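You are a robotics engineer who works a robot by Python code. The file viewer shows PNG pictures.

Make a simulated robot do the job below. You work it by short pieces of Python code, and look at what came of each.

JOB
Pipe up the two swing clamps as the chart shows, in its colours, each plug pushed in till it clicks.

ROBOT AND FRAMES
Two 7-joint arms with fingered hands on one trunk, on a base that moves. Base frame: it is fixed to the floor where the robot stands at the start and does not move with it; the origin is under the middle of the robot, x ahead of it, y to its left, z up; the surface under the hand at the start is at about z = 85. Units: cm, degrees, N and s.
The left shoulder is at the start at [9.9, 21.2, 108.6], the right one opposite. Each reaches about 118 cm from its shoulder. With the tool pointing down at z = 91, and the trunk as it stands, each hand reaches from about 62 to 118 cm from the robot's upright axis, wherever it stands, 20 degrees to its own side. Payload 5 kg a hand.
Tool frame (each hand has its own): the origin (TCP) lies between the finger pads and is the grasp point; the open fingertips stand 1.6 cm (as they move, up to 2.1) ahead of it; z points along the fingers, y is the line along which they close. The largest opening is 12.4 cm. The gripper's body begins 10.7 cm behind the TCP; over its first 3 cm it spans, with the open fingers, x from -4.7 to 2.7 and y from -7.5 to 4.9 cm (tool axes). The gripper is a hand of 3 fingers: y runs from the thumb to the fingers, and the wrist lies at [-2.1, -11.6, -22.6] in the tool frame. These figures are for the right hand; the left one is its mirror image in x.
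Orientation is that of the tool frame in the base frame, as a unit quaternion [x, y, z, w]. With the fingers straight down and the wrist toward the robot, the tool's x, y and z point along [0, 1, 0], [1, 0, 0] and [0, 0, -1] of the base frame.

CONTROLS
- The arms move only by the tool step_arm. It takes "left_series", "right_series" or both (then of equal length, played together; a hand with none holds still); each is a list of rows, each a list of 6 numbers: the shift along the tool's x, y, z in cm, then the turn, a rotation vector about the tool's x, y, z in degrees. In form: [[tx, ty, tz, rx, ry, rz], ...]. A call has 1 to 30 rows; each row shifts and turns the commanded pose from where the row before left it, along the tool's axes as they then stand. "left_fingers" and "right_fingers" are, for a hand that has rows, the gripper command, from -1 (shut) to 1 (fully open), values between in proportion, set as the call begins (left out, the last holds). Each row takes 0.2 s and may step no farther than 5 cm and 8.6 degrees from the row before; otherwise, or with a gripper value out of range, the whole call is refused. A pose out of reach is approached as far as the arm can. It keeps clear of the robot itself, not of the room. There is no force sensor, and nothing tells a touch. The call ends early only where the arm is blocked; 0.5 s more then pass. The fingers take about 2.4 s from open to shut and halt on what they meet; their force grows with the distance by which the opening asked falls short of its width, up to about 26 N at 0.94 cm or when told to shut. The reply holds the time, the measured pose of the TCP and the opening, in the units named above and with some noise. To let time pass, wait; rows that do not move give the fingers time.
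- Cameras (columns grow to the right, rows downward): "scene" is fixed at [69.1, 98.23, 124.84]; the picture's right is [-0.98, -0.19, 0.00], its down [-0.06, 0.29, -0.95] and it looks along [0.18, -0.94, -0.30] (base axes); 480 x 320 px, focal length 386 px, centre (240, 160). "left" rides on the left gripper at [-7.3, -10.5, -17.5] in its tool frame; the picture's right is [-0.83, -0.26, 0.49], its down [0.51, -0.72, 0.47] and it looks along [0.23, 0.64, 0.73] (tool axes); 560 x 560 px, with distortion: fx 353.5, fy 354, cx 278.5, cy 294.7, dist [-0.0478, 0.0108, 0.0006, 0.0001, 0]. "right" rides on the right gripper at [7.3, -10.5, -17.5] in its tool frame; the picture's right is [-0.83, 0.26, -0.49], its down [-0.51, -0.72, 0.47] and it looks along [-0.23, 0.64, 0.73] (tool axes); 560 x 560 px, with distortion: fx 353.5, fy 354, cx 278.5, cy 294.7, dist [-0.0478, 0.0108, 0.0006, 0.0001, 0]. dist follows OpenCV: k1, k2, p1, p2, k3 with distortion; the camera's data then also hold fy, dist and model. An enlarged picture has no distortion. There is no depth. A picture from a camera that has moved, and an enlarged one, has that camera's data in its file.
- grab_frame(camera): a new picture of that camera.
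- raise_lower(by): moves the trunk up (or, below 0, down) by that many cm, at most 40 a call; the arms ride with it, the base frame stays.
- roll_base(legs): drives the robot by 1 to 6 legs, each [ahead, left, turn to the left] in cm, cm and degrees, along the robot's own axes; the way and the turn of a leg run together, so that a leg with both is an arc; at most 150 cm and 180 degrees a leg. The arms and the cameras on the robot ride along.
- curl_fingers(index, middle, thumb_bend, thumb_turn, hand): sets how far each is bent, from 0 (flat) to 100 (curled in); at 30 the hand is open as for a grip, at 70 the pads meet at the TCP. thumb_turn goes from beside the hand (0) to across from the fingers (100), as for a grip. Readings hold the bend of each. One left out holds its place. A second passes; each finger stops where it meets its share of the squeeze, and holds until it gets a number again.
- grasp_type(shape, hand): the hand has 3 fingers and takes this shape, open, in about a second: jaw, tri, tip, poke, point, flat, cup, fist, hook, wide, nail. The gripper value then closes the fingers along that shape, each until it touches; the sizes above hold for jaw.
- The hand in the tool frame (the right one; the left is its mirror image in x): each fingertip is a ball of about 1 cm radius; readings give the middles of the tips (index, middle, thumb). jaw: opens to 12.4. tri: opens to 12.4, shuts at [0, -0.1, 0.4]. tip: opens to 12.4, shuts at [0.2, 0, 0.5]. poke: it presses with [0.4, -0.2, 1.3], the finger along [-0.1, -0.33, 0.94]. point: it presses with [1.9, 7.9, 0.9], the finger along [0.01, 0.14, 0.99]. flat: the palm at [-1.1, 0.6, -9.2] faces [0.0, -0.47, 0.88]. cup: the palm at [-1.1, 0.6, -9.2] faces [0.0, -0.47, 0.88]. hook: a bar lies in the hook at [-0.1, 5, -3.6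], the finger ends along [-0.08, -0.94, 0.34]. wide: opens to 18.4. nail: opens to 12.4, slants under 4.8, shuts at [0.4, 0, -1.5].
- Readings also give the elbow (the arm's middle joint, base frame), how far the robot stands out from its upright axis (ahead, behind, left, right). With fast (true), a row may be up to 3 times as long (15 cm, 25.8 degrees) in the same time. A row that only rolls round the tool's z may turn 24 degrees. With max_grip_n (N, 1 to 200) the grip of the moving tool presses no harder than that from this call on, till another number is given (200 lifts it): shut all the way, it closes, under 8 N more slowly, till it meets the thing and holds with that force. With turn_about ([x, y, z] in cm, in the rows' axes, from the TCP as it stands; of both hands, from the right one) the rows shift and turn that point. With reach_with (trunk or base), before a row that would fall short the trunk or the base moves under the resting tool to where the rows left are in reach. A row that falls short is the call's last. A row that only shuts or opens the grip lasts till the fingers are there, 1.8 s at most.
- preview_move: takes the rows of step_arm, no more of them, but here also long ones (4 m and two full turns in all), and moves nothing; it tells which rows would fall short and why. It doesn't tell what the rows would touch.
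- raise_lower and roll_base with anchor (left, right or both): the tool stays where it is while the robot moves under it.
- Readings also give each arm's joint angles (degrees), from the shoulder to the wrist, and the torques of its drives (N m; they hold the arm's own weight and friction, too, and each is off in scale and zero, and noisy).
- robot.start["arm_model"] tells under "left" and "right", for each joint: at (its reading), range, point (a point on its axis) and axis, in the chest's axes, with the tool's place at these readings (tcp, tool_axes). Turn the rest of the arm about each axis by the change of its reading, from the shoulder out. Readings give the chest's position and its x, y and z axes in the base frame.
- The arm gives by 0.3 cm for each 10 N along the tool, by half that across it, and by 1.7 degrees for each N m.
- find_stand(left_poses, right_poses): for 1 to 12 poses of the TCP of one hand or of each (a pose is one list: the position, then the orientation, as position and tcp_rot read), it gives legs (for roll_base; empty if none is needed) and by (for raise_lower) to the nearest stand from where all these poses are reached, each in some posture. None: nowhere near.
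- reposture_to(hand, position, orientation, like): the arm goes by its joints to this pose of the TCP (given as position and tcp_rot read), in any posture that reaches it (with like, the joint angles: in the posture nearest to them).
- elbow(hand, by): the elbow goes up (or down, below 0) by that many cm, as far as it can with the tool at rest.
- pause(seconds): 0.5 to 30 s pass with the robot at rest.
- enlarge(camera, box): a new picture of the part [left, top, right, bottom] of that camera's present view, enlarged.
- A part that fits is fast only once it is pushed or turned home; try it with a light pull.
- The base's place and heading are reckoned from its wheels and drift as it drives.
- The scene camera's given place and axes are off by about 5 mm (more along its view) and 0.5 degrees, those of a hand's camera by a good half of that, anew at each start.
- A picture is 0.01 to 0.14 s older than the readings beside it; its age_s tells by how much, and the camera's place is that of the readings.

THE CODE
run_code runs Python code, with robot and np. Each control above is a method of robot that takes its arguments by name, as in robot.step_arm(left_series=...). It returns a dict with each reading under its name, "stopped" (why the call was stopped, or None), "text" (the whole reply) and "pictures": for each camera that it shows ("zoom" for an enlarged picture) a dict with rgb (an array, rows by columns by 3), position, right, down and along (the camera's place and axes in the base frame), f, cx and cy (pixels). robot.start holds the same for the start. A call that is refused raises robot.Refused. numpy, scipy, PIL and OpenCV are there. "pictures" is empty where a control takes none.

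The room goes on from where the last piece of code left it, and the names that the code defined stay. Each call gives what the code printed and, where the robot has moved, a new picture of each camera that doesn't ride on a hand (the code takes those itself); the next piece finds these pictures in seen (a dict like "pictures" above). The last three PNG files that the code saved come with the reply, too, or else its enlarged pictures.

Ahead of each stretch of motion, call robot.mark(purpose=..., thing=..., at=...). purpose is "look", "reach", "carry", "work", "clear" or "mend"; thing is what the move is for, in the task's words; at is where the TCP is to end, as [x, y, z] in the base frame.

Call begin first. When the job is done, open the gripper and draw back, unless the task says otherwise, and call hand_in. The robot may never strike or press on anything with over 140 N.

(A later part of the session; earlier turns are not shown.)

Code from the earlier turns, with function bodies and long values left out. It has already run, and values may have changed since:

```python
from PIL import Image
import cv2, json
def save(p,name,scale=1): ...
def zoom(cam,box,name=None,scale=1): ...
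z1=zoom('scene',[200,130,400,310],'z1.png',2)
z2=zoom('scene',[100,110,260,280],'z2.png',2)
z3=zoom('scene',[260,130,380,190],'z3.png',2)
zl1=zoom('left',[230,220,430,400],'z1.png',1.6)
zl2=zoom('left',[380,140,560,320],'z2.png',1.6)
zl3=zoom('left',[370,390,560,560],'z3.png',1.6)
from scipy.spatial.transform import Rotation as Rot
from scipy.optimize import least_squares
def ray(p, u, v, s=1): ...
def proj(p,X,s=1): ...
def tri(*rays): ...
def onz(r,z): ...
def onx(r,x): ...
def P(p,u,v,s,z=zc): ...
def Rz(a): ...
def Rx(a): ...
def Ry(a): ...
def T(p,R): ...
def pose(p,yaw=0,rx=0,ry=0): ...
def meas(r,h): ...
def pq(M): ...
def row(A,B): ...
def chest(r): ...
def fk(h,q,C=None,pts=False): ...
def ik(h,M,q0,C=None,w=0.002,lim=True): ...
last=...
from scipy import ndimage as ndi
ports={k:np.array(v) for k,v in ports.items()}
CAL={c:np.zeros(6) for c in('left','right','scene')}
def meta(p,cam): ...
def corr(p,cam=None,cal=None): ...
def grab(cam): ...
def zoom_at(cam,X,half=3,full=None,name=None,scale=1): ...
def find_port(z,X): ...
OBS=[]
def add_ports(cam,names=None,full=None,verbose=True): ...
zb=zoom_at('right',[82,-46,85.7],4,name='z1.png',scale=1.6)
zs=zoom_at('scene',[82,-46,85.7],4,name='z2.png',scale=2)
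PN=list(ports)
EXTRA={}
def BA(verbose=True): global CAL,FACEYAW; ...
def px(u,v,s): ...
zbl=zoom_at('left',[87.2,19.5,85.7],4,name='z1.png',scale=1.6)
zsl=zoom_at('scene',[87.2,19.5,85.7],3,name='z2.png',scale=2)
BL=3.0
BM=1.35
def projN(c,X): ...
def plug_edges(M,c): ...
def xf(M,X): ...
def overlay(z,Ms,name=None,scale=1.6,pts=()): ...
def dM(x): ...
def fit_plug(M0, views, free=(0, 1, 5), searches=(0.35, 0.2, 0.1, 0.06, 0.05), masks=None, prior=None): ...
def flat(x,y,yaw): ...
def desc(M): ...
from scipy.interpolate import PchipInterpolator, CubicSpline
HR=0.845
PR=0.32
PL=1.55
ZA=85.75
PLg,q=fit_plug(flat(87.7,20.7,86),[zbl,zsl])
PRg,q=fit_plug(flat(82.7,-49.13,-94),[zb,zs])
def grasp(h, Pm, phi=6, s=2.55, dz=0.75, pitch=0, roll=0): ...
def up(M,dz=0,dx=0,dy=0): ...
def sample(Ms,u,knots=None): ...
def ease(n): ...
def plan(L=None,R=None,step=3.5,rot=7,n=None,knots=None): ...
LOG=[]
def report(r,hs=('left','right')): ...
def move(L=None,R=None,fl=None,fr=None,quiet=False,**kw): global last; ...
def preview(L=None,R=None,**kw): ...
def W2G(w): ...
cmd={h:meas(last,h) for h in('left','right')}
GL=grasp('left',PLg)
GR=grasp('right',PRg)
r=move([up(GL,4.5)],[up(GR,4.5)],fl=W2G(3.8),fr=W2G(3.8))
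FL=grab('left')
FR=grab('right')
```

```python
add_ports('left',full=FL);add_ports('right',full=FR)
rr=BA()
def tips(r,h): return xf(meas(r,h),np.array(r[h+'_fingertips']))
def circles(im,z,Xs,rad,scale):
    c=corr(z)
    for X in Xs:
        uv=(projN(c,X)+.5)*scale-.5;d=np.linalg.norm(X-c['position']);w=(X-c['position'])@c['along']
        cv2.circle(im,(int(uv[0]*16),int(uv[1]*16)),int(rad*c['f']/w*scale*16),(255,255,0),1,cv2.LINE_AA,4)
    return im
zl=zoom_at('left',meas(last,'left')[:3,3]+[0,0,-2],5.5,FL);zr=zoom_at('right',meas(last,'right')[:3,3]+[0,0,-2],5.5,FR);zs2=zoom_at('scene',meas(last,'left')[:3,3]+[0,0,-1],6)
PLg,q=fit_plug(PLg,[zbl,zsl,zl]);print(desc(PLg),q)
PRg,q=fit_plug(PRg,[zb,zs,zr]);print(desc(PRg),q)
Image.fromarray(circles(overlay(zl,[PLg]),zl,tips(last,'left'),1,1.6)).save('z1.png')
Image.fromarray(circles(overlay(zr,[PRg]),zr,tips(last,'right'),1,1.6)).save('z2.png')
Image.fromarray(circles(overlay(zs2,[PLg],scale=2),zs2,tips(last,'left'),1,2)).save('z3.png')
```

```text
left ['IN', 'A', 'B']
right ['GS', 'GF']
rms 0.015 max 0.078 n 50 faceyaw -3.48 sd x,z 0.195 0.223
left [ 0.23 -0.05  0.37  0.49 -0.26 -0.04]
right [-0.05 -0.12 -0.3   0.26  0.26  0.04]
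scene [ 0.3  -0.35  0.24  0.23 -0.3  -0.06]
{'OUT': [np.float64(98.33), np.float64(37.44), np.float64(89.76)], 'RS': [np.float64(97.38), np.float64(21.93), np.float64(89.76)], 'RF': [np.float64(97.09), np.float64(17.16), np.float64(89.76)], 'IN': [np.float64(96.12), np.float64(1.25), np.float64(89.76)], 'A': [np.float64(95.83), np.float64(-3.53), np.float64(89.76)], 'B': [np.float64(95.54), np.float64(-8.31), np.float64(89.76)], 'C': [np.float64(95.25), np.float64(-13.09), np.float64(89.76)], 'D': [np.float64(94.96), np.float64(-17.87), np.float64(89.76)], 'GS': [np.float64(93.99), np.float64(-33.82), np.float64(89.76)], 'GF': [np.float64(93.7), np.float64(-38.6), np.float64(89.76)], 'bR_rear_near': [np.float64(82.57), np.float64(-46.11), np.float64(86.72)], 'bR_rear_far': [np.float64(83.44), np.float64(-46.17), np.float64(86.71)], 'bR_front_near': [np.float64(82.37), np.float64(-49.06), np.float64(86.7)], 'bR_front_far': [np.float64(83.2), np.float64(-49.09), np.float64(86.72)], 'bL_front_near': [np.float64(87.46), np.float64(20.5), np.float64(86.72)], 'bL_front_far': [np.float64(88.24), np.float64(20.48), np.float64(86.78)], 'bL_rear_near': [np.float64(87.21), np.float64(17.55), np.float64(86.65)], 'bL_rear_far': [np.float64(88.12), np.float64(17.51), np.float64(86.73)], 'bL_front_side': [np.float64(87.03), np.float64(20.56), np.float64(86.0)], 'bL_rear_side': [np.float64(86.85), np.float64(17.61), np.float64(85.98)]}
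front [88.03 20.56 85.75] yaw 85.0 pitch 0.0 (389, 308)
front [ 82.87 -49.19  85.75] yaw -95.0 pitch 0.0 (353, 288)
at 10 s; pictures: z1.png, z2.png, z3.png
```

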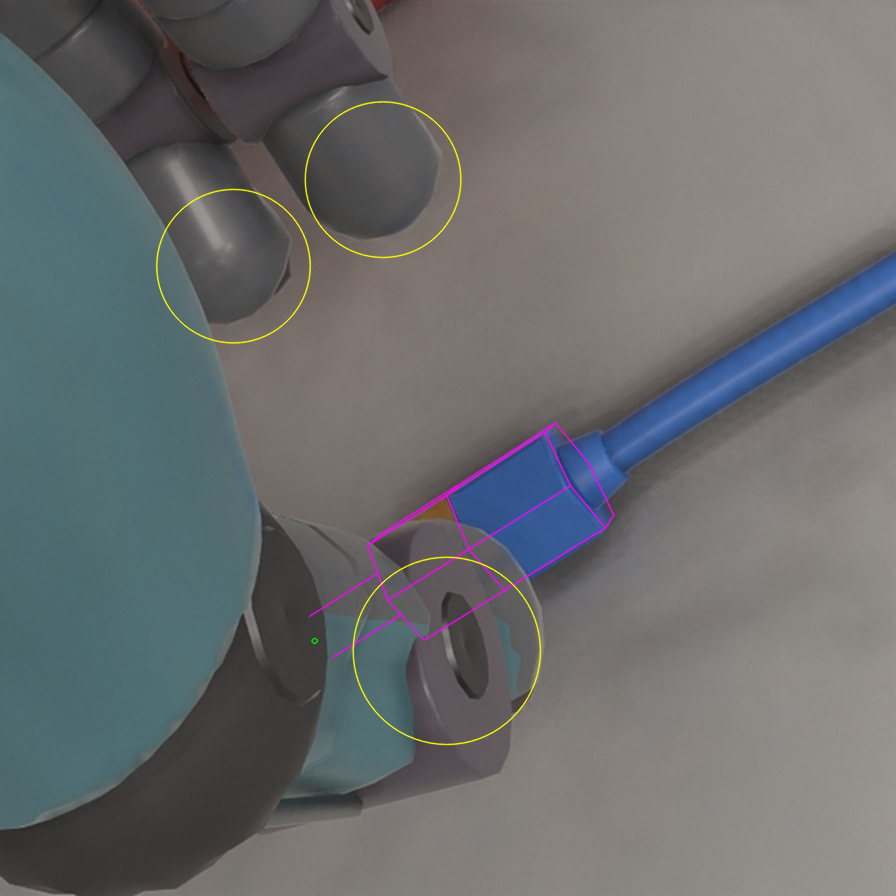

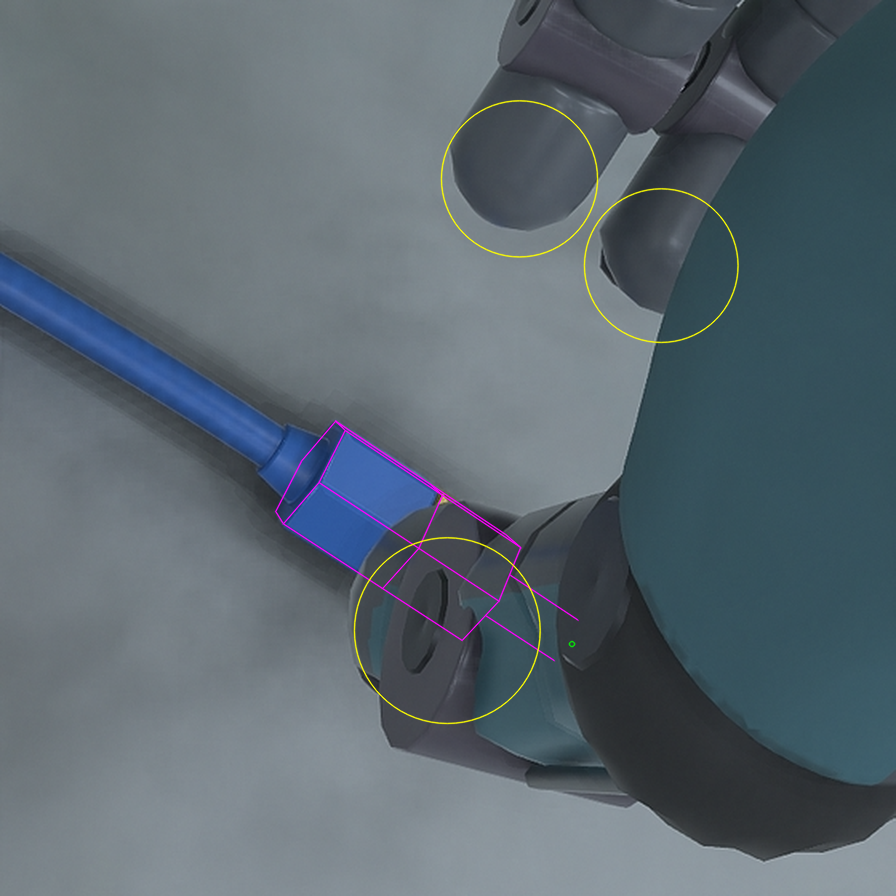

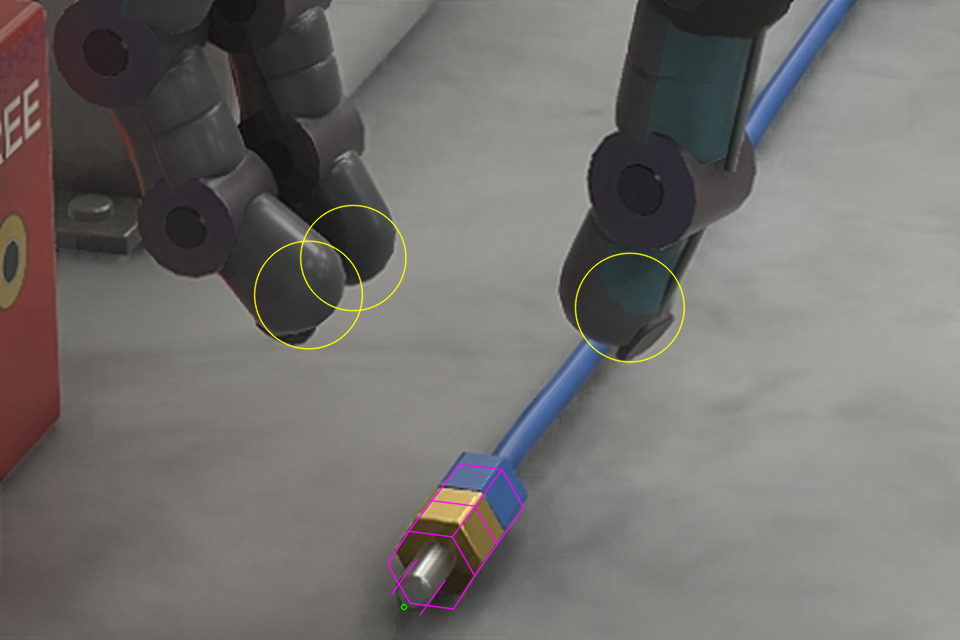

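```python
FIX=[]  # (meta, uv, X, sigma)
tl=tips(last,'left');tr=tips(last,'right')
FIX+=[(meta(zl,'left'),px(372,170,1.6),tl[0],.06),(meta(zl,'left'),px(225,258,1.6),tl[1],.06),(meta(zr,'right'),px(519,161,1.6),tr[0],.06),(meta(zr,'right'),px(666,248,1.6),tr[1],.06)]
FIX+=[(meta(zs2,'scene'),px(349,239,2),tl[0],.1),(meta(zs2,'scene'),px(296,286,2),tl[1],.1),(meta(zs2,'scene'),px(612,295,2),tl[2],.1)]
def BA(verbose=True,sig=0.05):
    global CAL,FACEYAW,TIE
    cams=['left','right','scene'];en=list(EXTRA)
    x0=np.r_[np.concatenate([CAL[c] for c in cams]),95.95,0.062,89.1,[ports[k][1] for k in PN],np.concatenate([tri(*[ray(corr(m),*uv) for m,uv in EXTRA[k]])[0] for k in en]) if en else []]
    def unpack(x):
        cal={c:x[6*i:6*i+6] for i,c in enumerate(cams)}
        PP={k:np.array([x[18]+x[19]*x[21+i],x[21+i],x[20]]) for i,k in enumerate(PN)}
        for i,k in enumerate(en): PP[k]=x[31+3*i:34+3*i]
        return cal,PP
    allobs=OBS+[(k,m,uv) for k in en for m,uv in EXTRA[k]]
    ms=[m for _,m,_ in allobs]+[m for m,_,_,_ in FIX];UV=np.array([o[2] for o in allobs]+[o[1] for o in FIX]);SG=np.array([sig]*len(allobs)+[o[3] for o in FIX])
    zero={c:np.zeros(6) for c in cams};cc=[corr(m,cal=zero) for m in ms]
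    RC=np.array([np.array([c['right'],c['down'],c['along']]).T for c in cc]);PC=np.array([c['position'] for c in cc]);ci=np.array([cams.index(m['cam']) for m in ms])
    XY=(UV-np.array([[m['cx'],m['cy']] for m in ms]))/np.array([m['f'] for m in ms])[:,None]
    def f(x):
        cal,PP=unpack(x);X=np.array([PP[o[0]] for o in allobs]+[o[2] for o in FIX])
        D=x[:18].reshape(3,6);Rd=Rot.from_rotvec(D[:,3:],degrees=True).as_matrix()
        Y=np.einsum('nji,nj->ni',RC,X-PC)-D[ci,:3];Y=np.einsum('nji,nj->ni',Rd[ci],Y)
        res=(Y[:,:2]-XY*Y[:,2:])/SG[:,None]
        return np.r_[res.ravel(),(D/np.array([.28,.28,.5])[:,None]).ravel()]
    s=least_squares(f,x0,loss='soft_l1',f_scale=2)
    CAL,PP=unpack(s.x);TIE=PP
    for k in PN: ports[k]=PP[k]
    rr=f(s.x)[:2*len(ms)].reshape(-1,2)*SG[:,None]
    FACEYAW=-np.degrees(np.arctan(s.x[19]))
    if verbose:
        sd=np.sqrt(np.diag(np.linalg.inv(s.jac.T@s.jac)))
        print('rms',rr.std().round(3),'max',np.abs(rr).max().round(3),'n',len(rr),'faceyaw',round(FACEYAW,2),'sd x,z',sd[18].round(3),sd[20].round(3))
        for c in cams: print(c,CAL[c])
        print('; '.join('%s %s'%(k,PP[k]) for k in PN))
    return rr
rr=BA();print(rr[-7:].T);print({k:TIE[k] for k in EXTRA})
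PLg,q=fit_plug(PLg,[zbl,zsl,zl],free=(0,1,2,5));print(desc(PLg),q)
PRg,q=fit_plug(PRg,[zb,zs,zr],free=(0,1,2,5));print(desc(PRg),q)
```

```text
rms 0.03 max 0.17 n 57 faceyaw -3.48 sd x,z 0.065 0.075
left [ 0.37  0.06  0.36  0.45 -0.25 -0.01]
right [-0.07  0.1  -0.25  0.27  0.22  0.04]
scene [ 0.58 -0.12  0.16  0.26 -0.36  0.08]
OUT [98.2  37.42 89.58]; RS [97.26 21.9  89.58]; RF [96.97 17.12 89.58]; IN [96.    1.2  89.58]; A [95.71 -3.59 89.58]; B [95.42 -8.38 89.58]; C [ 95.13 -13.15  89.58]; D [ 94.84 -17.93  89.58]; GS [ 93.87 -33.9   89.58]; GF [ 93.58 -38.68  89.58]
[[-0.   -0.03  0.04 -0.03 -0.08  0.07  0.17]
 [-0.01 -0.03  0.01  0.01  0.17 -0.03  0.03]]
{'bR_rear_near': array([ 82.45, -46.2 ,  86.5 ]), 'bR_rear_far': array([ 83.31, -46.26,  86.5 ]), 'bR_front_near': array([ 82.25, -49.16,  86.48]), 'bR_front_far': array([ 83.08, -49.18,  86.51]), 'bL_front_near': array([87.33, 20.48, 86.51]), 'bL_front_far': array([88.11, 20.45, 86.57]), 'bL_rear_near': array([87.08, 17.52, 86.44]), 'bL_rear_far': array([87.99, 17.47, 86.52]), 'bL_front_side': array([86.9 , 20.53, 85.79]), 'bL_rear_side': array([86.72, 17.58, 85.76])}
front [87.74 20.51 85.8 ] yaw 86.2 pitch 0.0 (440, 320)
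front [ 82.65 -49.21  85.76] yaw -95.0 pitch 0.0 (428, 350)
at 10 s; pictures: none, as the robot has not moved
```

```python
ZA=85.76
PLg[2,3]=ZA;PRg[2,3]=ZA
def sync(*hs):
    for h in hs or('left','right'): cmd[h]=meas(last,h)
GL=grasp('left',PLg,s=2.45,dz=0.68);GR=grasp('right',PRg,s=2.45,dz=0.68)
sync()
r=move([GL],[GR],step=1.6)
def hold(n=1,fl=None,fr=None,hs=('left','right'),quiet=False,**ex):
    global last
    a={h+'_series':[[0]*6]*n for h in hs}
    if fl is not None: a['left_fingers']=fl
    if fr is not None: a['right_fingers']=fr
    last=robot.step_arm(**a,**ex);LOG.append({k:v for k,v in last.items() if k!='pictures'})
    if not quiet: report(last,hs)
    return last
eL=meas(last,'left')[:3,3]-GL[:3,3];eR=meas(last,'right')[:3,3]-GR[:3,3]
if max(np.abs(eL).max(),np.abs(eR).max())<0.2:
    r=hold(1,fl=-1,fr=-1)
def look3(Pl,Pr,half=4.5):
    global vl,vr,vs
    vl=zoom_at('left',xf(Pl,np.array([-1.5,0,0])),half);vr=zoom_at('right',xf(Pr,np.array([-1.5,0,0])),half);vs=zoom_at('scene',xf(Pl,np.array([-1.,0,0])),half)
    overlay(vl,[Pl],'z1.png');overlay(vr,[Pr],'z2.png');overlay(vs,[Pl],'z3.png',2)
look3(PLg,PRg)
```

```text
rows 4
left pos [87.5  18.01 86.59] err [-0.08 -0.05  0.15] rot [-0.18 -0.15  0.01] w 4.01 tips [[-0.84, 2.95, 0.56], [1.44, 2.83, 0.39], [0.07, -3.03, 0.29]] q [106.9, 43.4, -62.1, 96.7, 54.8, -75.8, 38.0]
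right pos [ 82.92 -46.74  86.58] err [0.06 0.03 0.14] rot [ 0.   -0.16  0.1 ] w 3.97 tips [[0.79, 2.96, 0.46], [-1.42, 2.84, 0.38], [0.03, -2.88, 0.26]] q [100.9, 66.7, -56.2, 95.1, 65.9, -67.0, 25.2]
t 10.9 stopped None chest [8.37, -0.01, 109.75]
left pos [87.47 18.02 86.6 ] err [-0.11 -0.04  0.16] rot [-0.18 -0.15  0.01] w 3.04 tips [[-0.85, 2.29, 0.49], [1.38, 2.29, 0.45], [0.04, -2.54, 0.27]] q [106.9, 43.4, -62.1, 96.7, 54.8, -75.8, 38.0]
right pos [ 82.88 -46.73  86.59] err [0.02 0.04 0.15] rot [ 0.   -0.16  0.1 ] w 3.04 tips [[0.76, 2.29, 0.52], [-1.54, 2.33, 0.47], [-0.09, -2.58, 0.27]] q [100.8, 66.7, -56.2, 95.1, 65.9, -67.0, 25.2]
t 11.7 stopped None chest [8.35, -0.0, 109.75]
at 12 s; pictures: scene, z1.png, z2.png, z3.png
```

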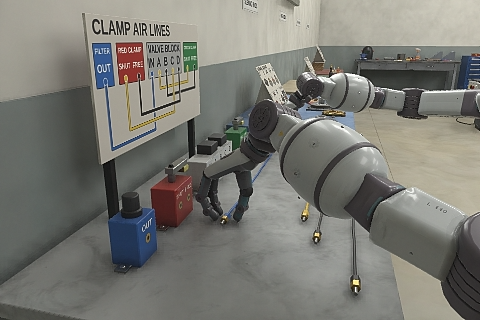

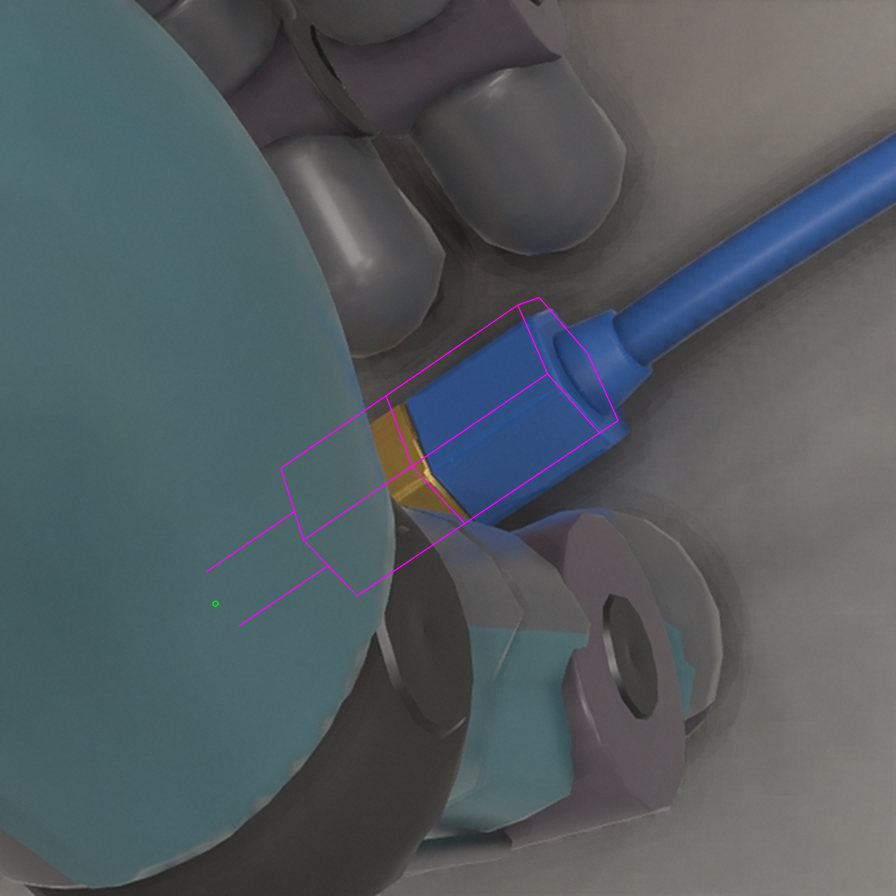

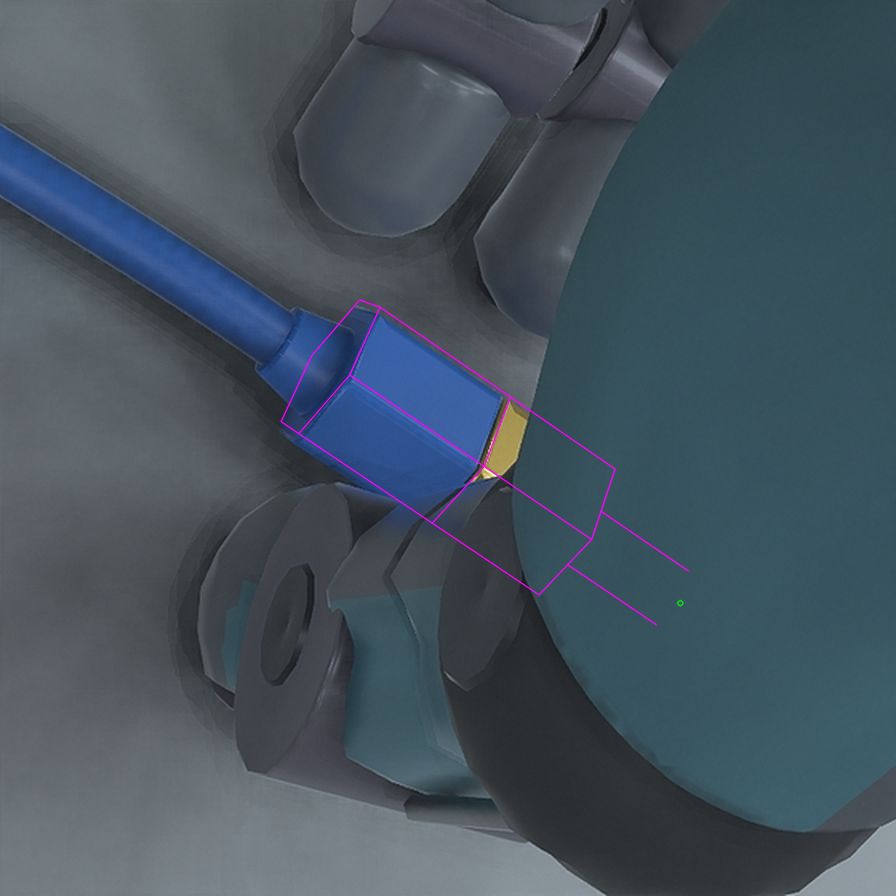

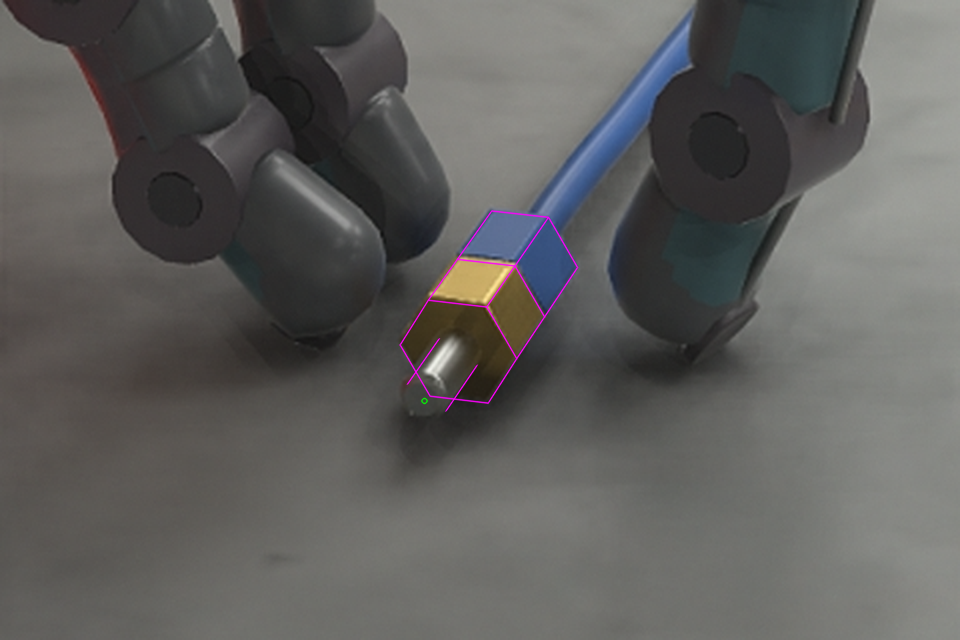

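```python
print(last['text'])
robot.mark(purpose='reach',thing='blue tube, both plugs',at=list(map(float,GL[:3,3])))
r=move([up(cmd['left'],0.15)],[up(cmd['right'],0.15)],fl=-1,fr=-1,n=5)
print(r['text'])
look3(PLg,PRg)
```

```text
time_s: 11.7
left_position: [87.47, 18.02, 86.6]
left_tcp_rot: [0.765, 0.644, 0.0, 0.002]
left_gripper_width: 3.04
left_shape: jaw
left_bend: [62.0, 62.0, 59.0, 100.0]
left_fingertips: [[-0.85, 2.29, 0.49], [1.38, 2.29, 0.45], [0.04, -2.54, 0.27]]
left_joint angles: [106.9, 43.4, -62.1, 96.7, 54.8, -75.8, 38.0]
left_joint torques: [39.1, 6.74, 14.84, 3.67, -1.28, 1.01, -0.11]
left_elbow: [45.33, 51.81, 98.3]
right_position: [82.88, -46.73, 86.59]
right_tcp_rot: [0.7, 0.714, 0.001, 0.001]
right_gripper_width: 3.04
right_shape: jaw
right_bend: [61.0, 62.0, 60.0, 100.0]
right_fingertips: [[0.76, 2.29, 0.52], [-1.54, 2.33, 0.47], [-0.09, -2.58, 0.27]]
right_joint angles: [100.8, 66.7, -56.2, 95.1, 65.9, -67.0, 25.2]
right_joint torques: [42.38, 9.47, 13.34, 1.11, -0.45, 0.67, 0.21]
right_elbow: [30.22, -64.01, 101.03]
left joints allow a turn about the tool's z of: [180.0, -150.0]
right joints allow a turn about the tool's z of: [160.0, -170.0]
trunk travel left (down, up): [-27.5, 28.8]
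robot x, y, heading: [0.14, -0.2, -0.1]
stands out: [95.0, 29.7, 61.2, 72.6]
chest position: [8.35, -0.0, 109.75]
chest axes: [[0.8077, 0.0, -0.5896], [0.0, 1.0, -0.0001], [0.5896, 0.0001, 0.8077]]
rows 5
left pos [87.75 18.14 86.71] err [0.17 0.08 0.12] rot [-0.18 -0.15  0.01] w 0.94 tips [[-0.92, 1.03, 0.47], [1.54, 1.15, 0.42], [-0.01, -1.83, 0.29]] q [106.9, 43.4, -62.0, 96.6, 54.9, -75.8, 37.9]
right pos [ 82.94 -46.78  86.68] err [ 0.08 -0.01  0.09] rot [ 0.   -0.16  0.1 ] w 1.02 tips [[0.85, 1.19, 0.48], [-1.59, 1.17, 0.51], [-0.02, -1.86, 0.27]] q [100.9, 66.7, -56.1, 95.0, 66.0, -67.1, 25.0]
t 13.2 stopped None chest [8.36, -0.01, 109.75]
time_s: 13.2
left_position: [87.75, 18.14, 86.71]
left_tcp_rot: [0.765, 0.644, 0.0, 0.002]
left_gripper_width: 0.94
left_shape: jaw
left_bend: [69.0, 69.0, 65.0, 100.0]
left_fingertips: [[-0.92, 1.03, 0.47], [1.54, 1.15, 0.42], [-0.01, -1.83, 0.29]]
left_joint angles: [106.9, 43.4, -62.0, 96.6, 54.9, -75.8, 37.9]
left_joint torques: [38.79, 7.52, 15.04, 5.04, -1.48, 0.89, -0.09]
left_elbow: [45.31, 51.76, 97.95]
right_position: [82.94, -46.78, 86.68]
right_tcp_rot: [0.7, 0.714, 0.001, 0.001]
right_gripper_width: 1.02
right_shape: jaw
right_bend: [69.0, 69.0, 65.0, 100.0]
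right_fingertips: [[0.85, 1.19, 0.48], [-1.59, 1.17, 0.51], [-0.02, -1.86, 0.27]]
right_joint angles: [100.9, 66.7, -56.1, 95.0, 66.0, -67.1, 25.0]
right_joint torques: [43.98, 10.09, 14.69, 1.19, -0.52, 0.83, 0.12]
right_elbow: [30.33, -63.85, 101.17]
left joints allow a turn about the tool's z of: [180.0, -150.0]
right joints allow a turn about the tool's z of: [160.0, -170.0]
trunk travel left (down, up): [-27.5, 28.8]
robot x, y, heading: [0.14, -0.2, -0.1]
stands out: [94.3, 29.7, 61.2, 72.5]
chest position: [8.36, -0.01, 109.75]
chest axes: [[0.8076, 0.0, -0.5897], [0.0, 1.0, 0.0], [0.5897, 0.0, 0.8076]]
at 13 s; pictures: scene, z1.png, z2.png, z3.png
```

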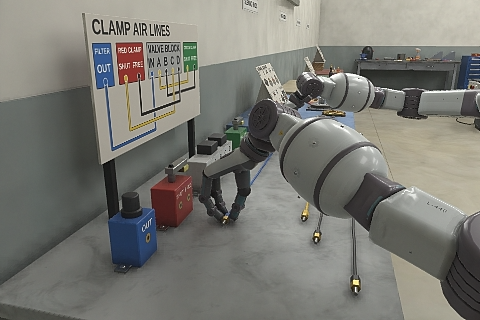

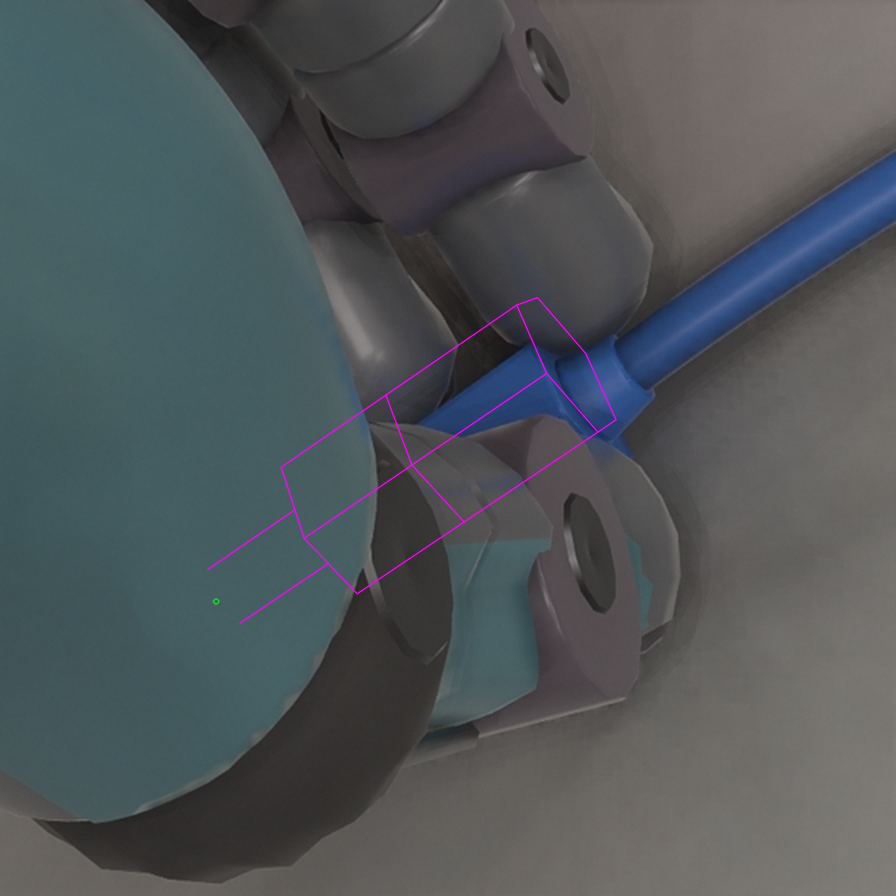

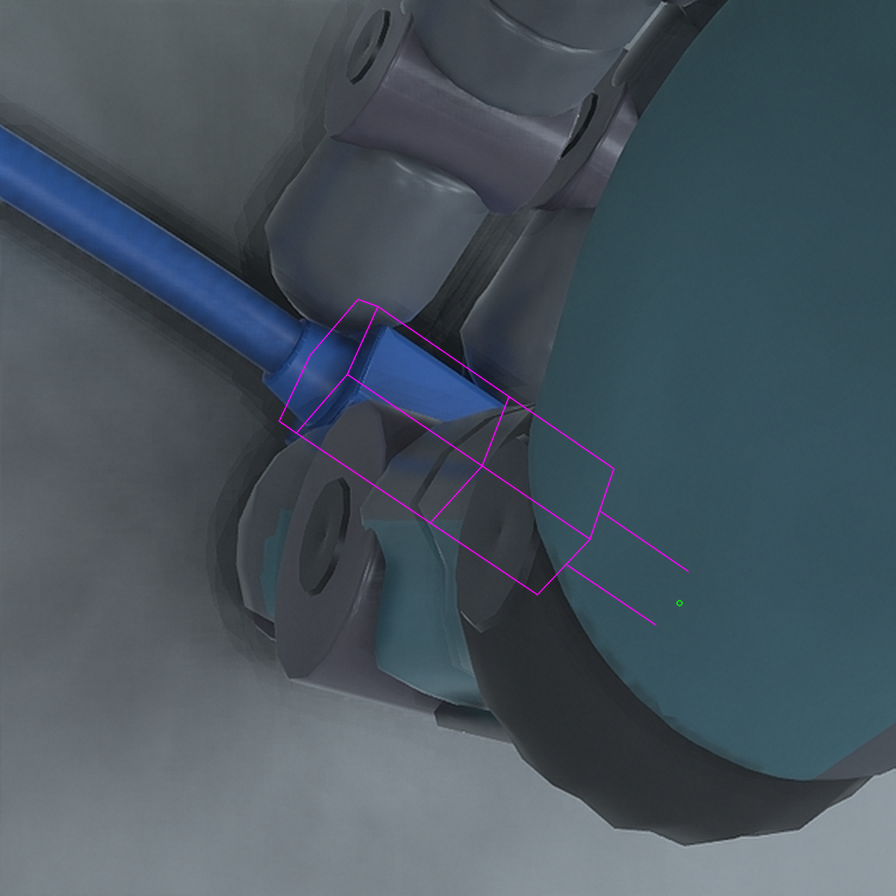

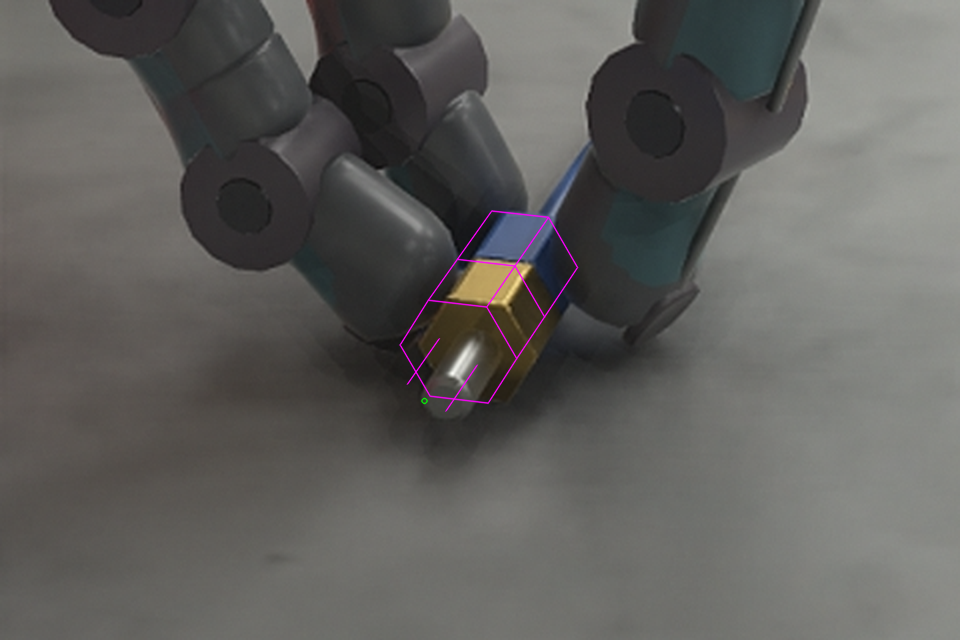

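```python
robot.mark(purpose='carry',thing='blue tube',at=[94,37.6,90])
HP={'left':np.linalg.inv(meas(last,'left'))@PLg,'right':np.linalg.inv(meas(last,'right'))@PRg}
r=move([up(cmd['left'],3.2,dy=-0.6)],[up(cmd['right'],3.2,dy=0.6)],step=0.9)
def cur(h): return meas(last,h)@HP[h]
look3(cur('left'),cur('right'))
```

```text
rows 6
left pos [87.69 17.44 89.83] err [ 0.11 -0.02  0.04] rot [-0.18 -0.15  0.01] w 0.01 tips [[-0.86, 0.43, 0.38], [1.58, 0.49, 0.43], [0.03, -0.79, 0.34]] q [109.0, 42.4, -60.9, 96.3, 56.0, -78.5, 37.6]
right pos [ 82.91 -46.19  89.73] err [ 0.05 -0.02 -0.06] rot [ 0.   -0.16  0.1 ] w 0.0 tips [[0.93, 0.59, 0.4], [-1.58, 0.63, 0.4], [0.04, -1.0, 0.46]] q [103.0, 66.1, -54.8, 95.3, 66.6, -70.5, 25.0]
t 14.8 stopped None chest [8.4, -0.02, 109.75]
at 15 s; pictures: scene, z1.png, z2.png, z3.png
```

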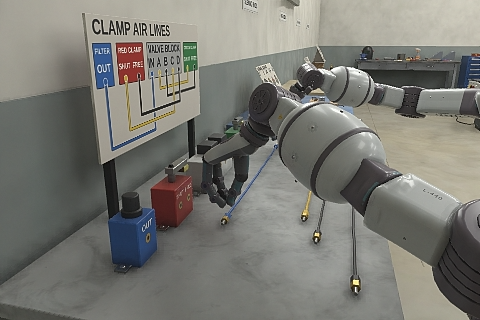

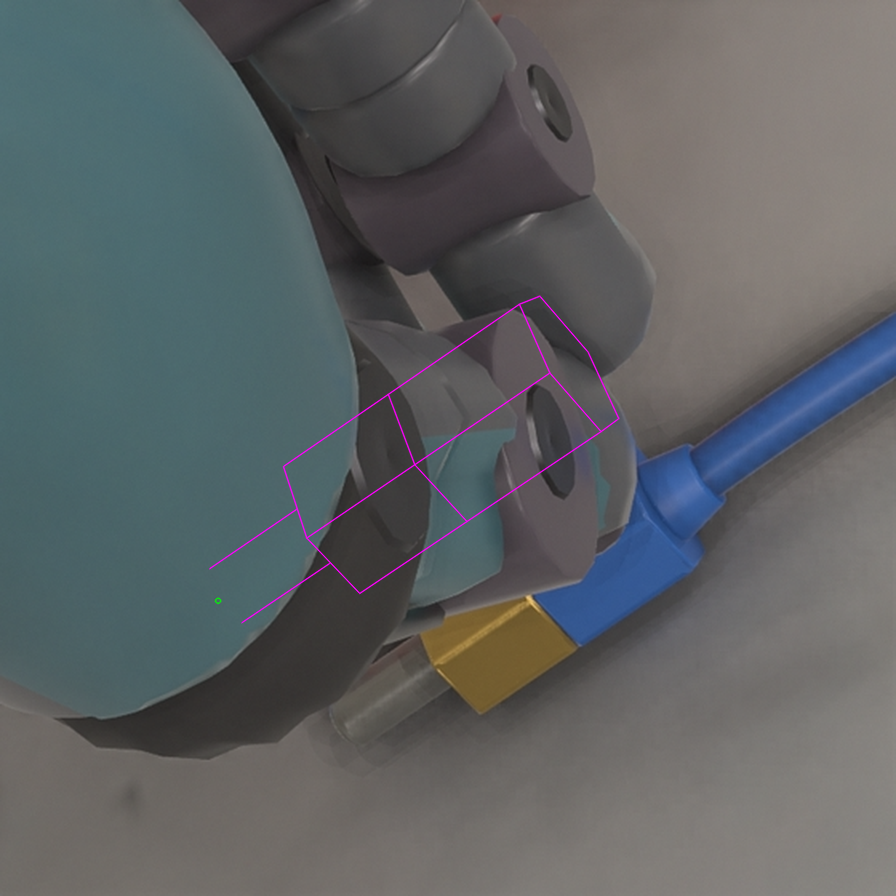

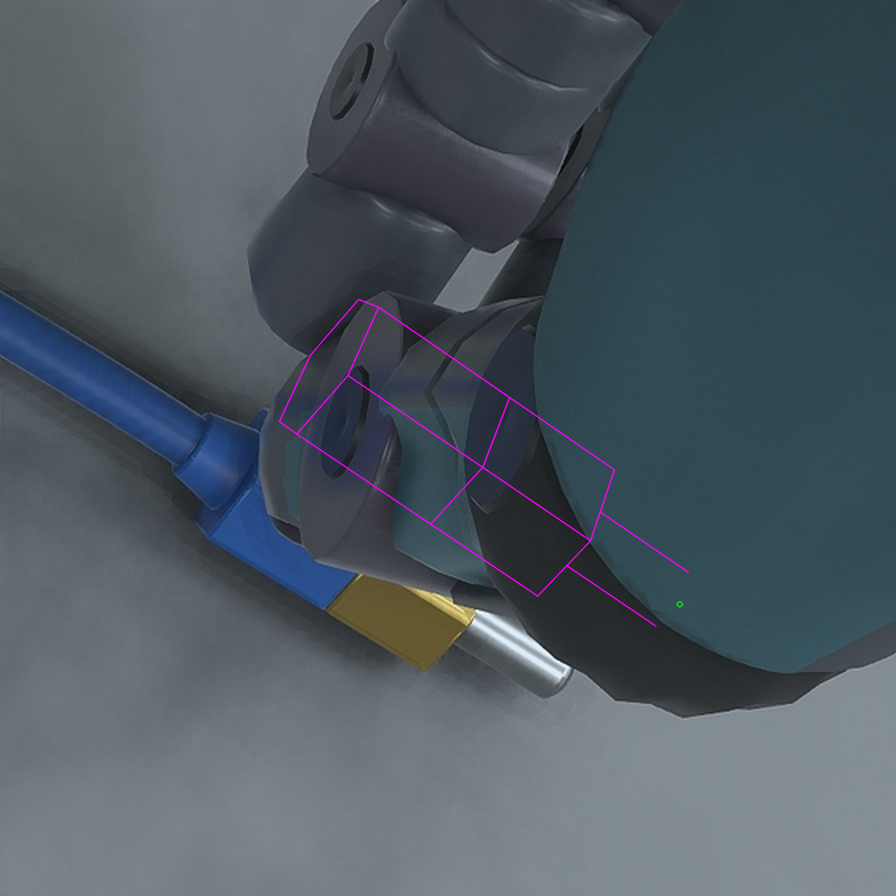

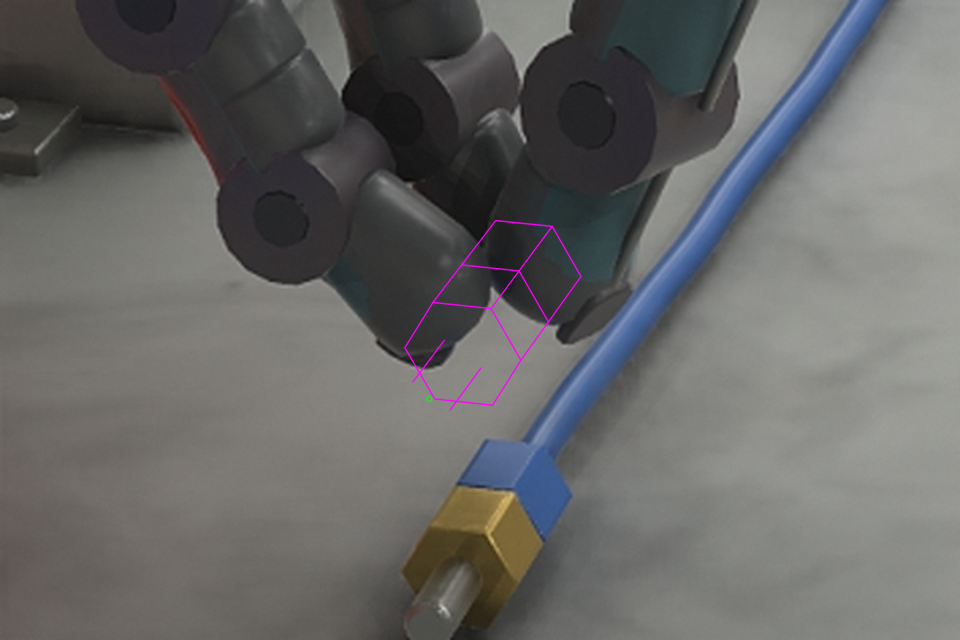

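```python
robot.mark(purpose='mend',thing='blue tube, both plugs',at=list(map(float,GL[:3,3])))
r=robot.grasp_type(shape='nail',hand='left');print(r['stopped'],r['left_fingertips'],r['left_bend'],r['left_gripper_width'])
r=robot.grasp_type(shape='nail',hand='right');last=r;print(r['stopped'],r['right_fingertips'],r['right_bend'],r['right_gripper_width'])
vl=zoom_at('left',xf(PLg,np.array([-1.5,0,0])),4.5);vr=zoom_at('right',xf(PRg,np.array([-1.5,0,0])),4.5);vs=zoom_at('scene',xf(PLg,np.array([-1.,0,0])),4)
overlay(vl,[PLg],'z1.png');overlay(vr,[PRg],'z2.png');_=zoom_at('scene',meas(last,'left')[:3,3]+[0,0,2],9,name='z3.png',scale=2)
```

```text
None [[-0.06, 6.61, 0.5], [1.37, -0.63, -5.39], [0.1, -6.69, 0.42]] [32.0, 92.0, 34.0, 98.0] 11.3
None [[0.18, 6.77, 0.37], [-1.23, -0.59, -5.38], [0.04, -6.85, 0.4]] [32.0, 92.0, 31.0, 98.0] 11.26
at 18 s; pictures: scene, z1.png, z2.png, z3.png
```

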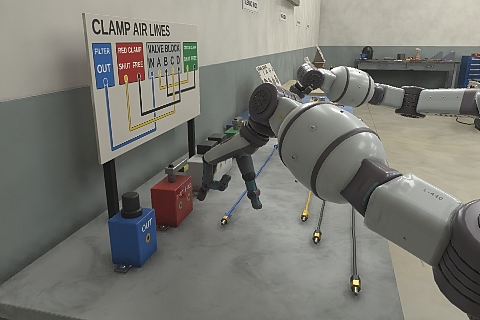

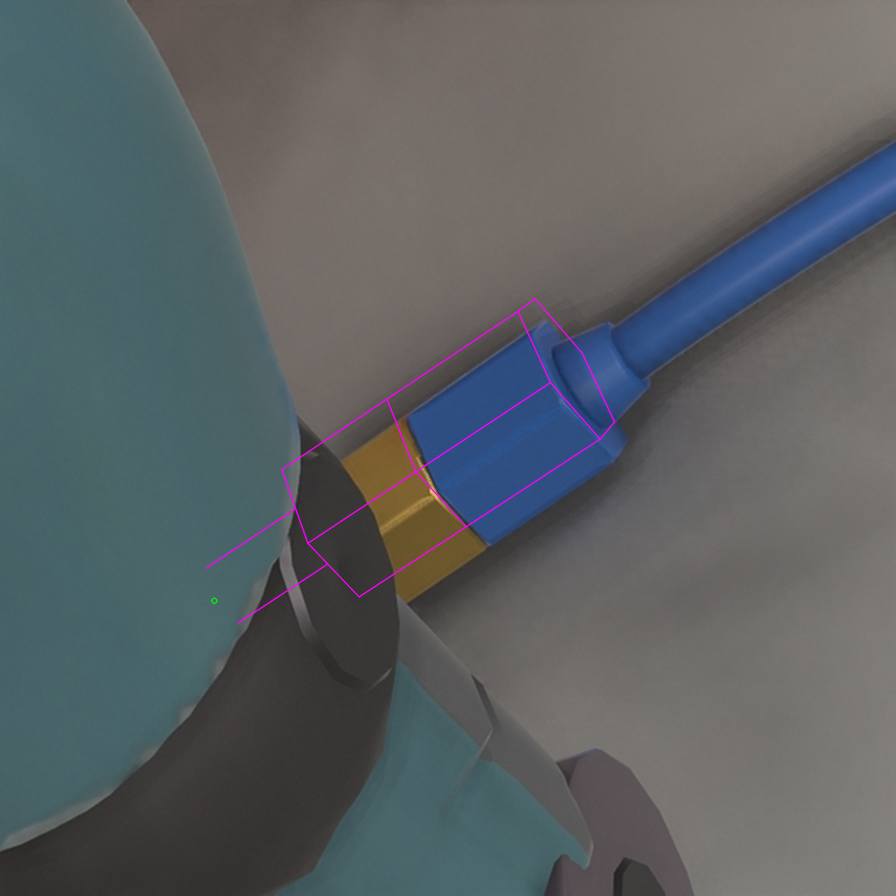

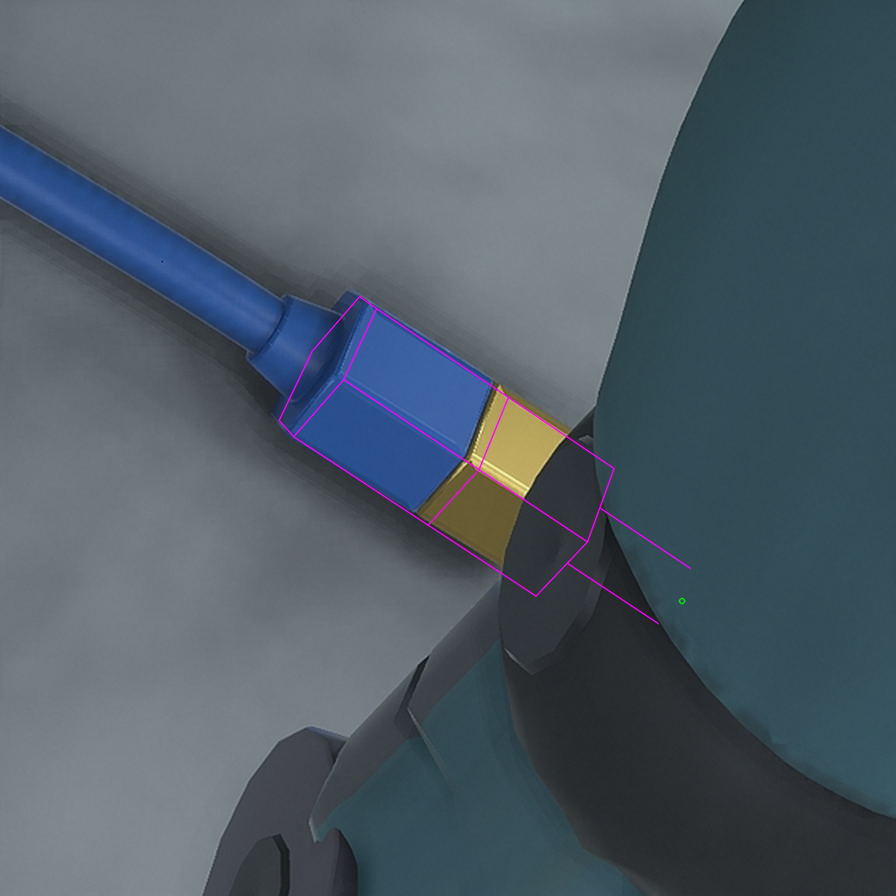

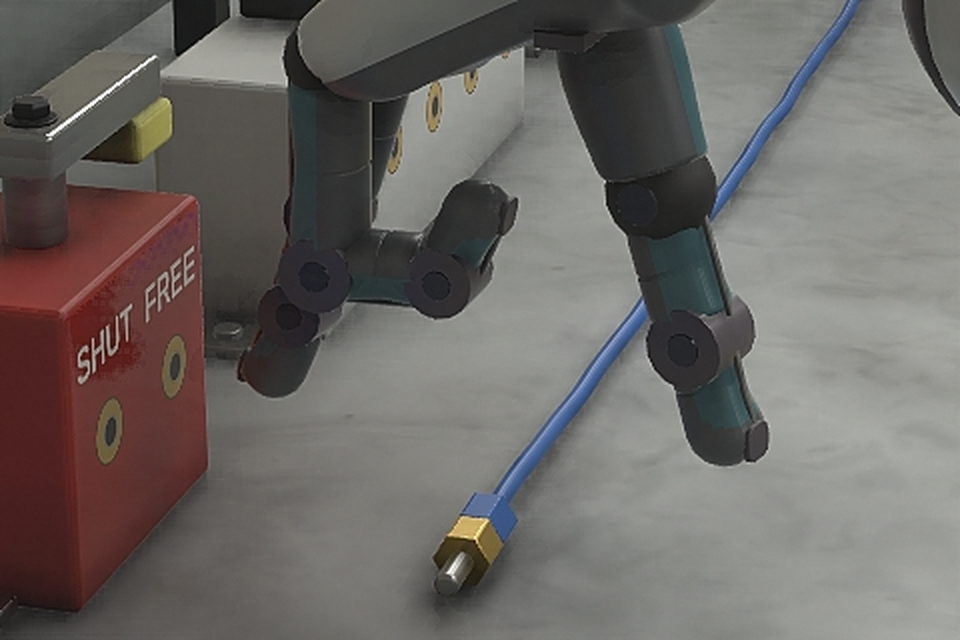

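```python
PLg,q=fit_plug(up(PLg,dx=-.25),[vl,vs]);print(desc(PLg),q)
PRg,q=fit_plug(up(PRg,dy=.15),[vr,zoom_at('scene',PRg[:3,3],4)]);print(desc(PRg),q)
overlay(vl,[PLg],'z1.png');overlay(vr,[PRg],'z2.png')
GL=grasp('left',PLg,phi=0,s=2.1,dz=0);GR=grasp('right',PRg,phi=0,s=2.1,dz=0)
r=move([up(GL,2.0)],[up(GR,2.0)],fl=W2G(2.8),fr=W2G(2.8),n=9)
print(r['left_bend'],r['right_bend'])
vs=zoom_at('scene',meas(last,'left')[:3,3]+[0,0,1],5.5);_=overlay(vs,[PLg],'z3.png',2)
```

```text
front [87.62 20.47 85.76] yaw 87.8 pitch 0.0 (186, 162)
front [ 82.87 -49.11  85.76] yaw -91.5 pitch 0.0 (223, 183)
rows 9
left pos [87.6  18.33 87.9 ] err [ 0.07 -0.04  0.14] rot [-0.08 -0.08 -0.44] w 2.85 tips [[-0.47, 2.12, -1.53], [1.35, -0.49, -5.61], [-0.22, -2.65, -1.76]] q [107.5, 42.5, -61.5, 97.3, 51.4, -80.6, 45.1]
right pos [ 82.93 -46.98  87.72] err [ 0.01  0.03 -0.04] rot [-0.  0.  0.] w 2.66 tips [[0.48, 1.9, -1.6], [-1.35, -0.27, -5.87], [0.25, -2.35, -1.81]] q [102.4, 66.8, -56.7, 95.2, 65.1, -68.7, 27.9]
t 24.5 stopped None chest [8.4, -0.01, 109.74]
[72.0, 93.0, 50.0, 100.0] [73.0, 94.0, 50.0, 100.0]
at 24 s; pictures: scene, z1.png, z2.png, z3.png
```

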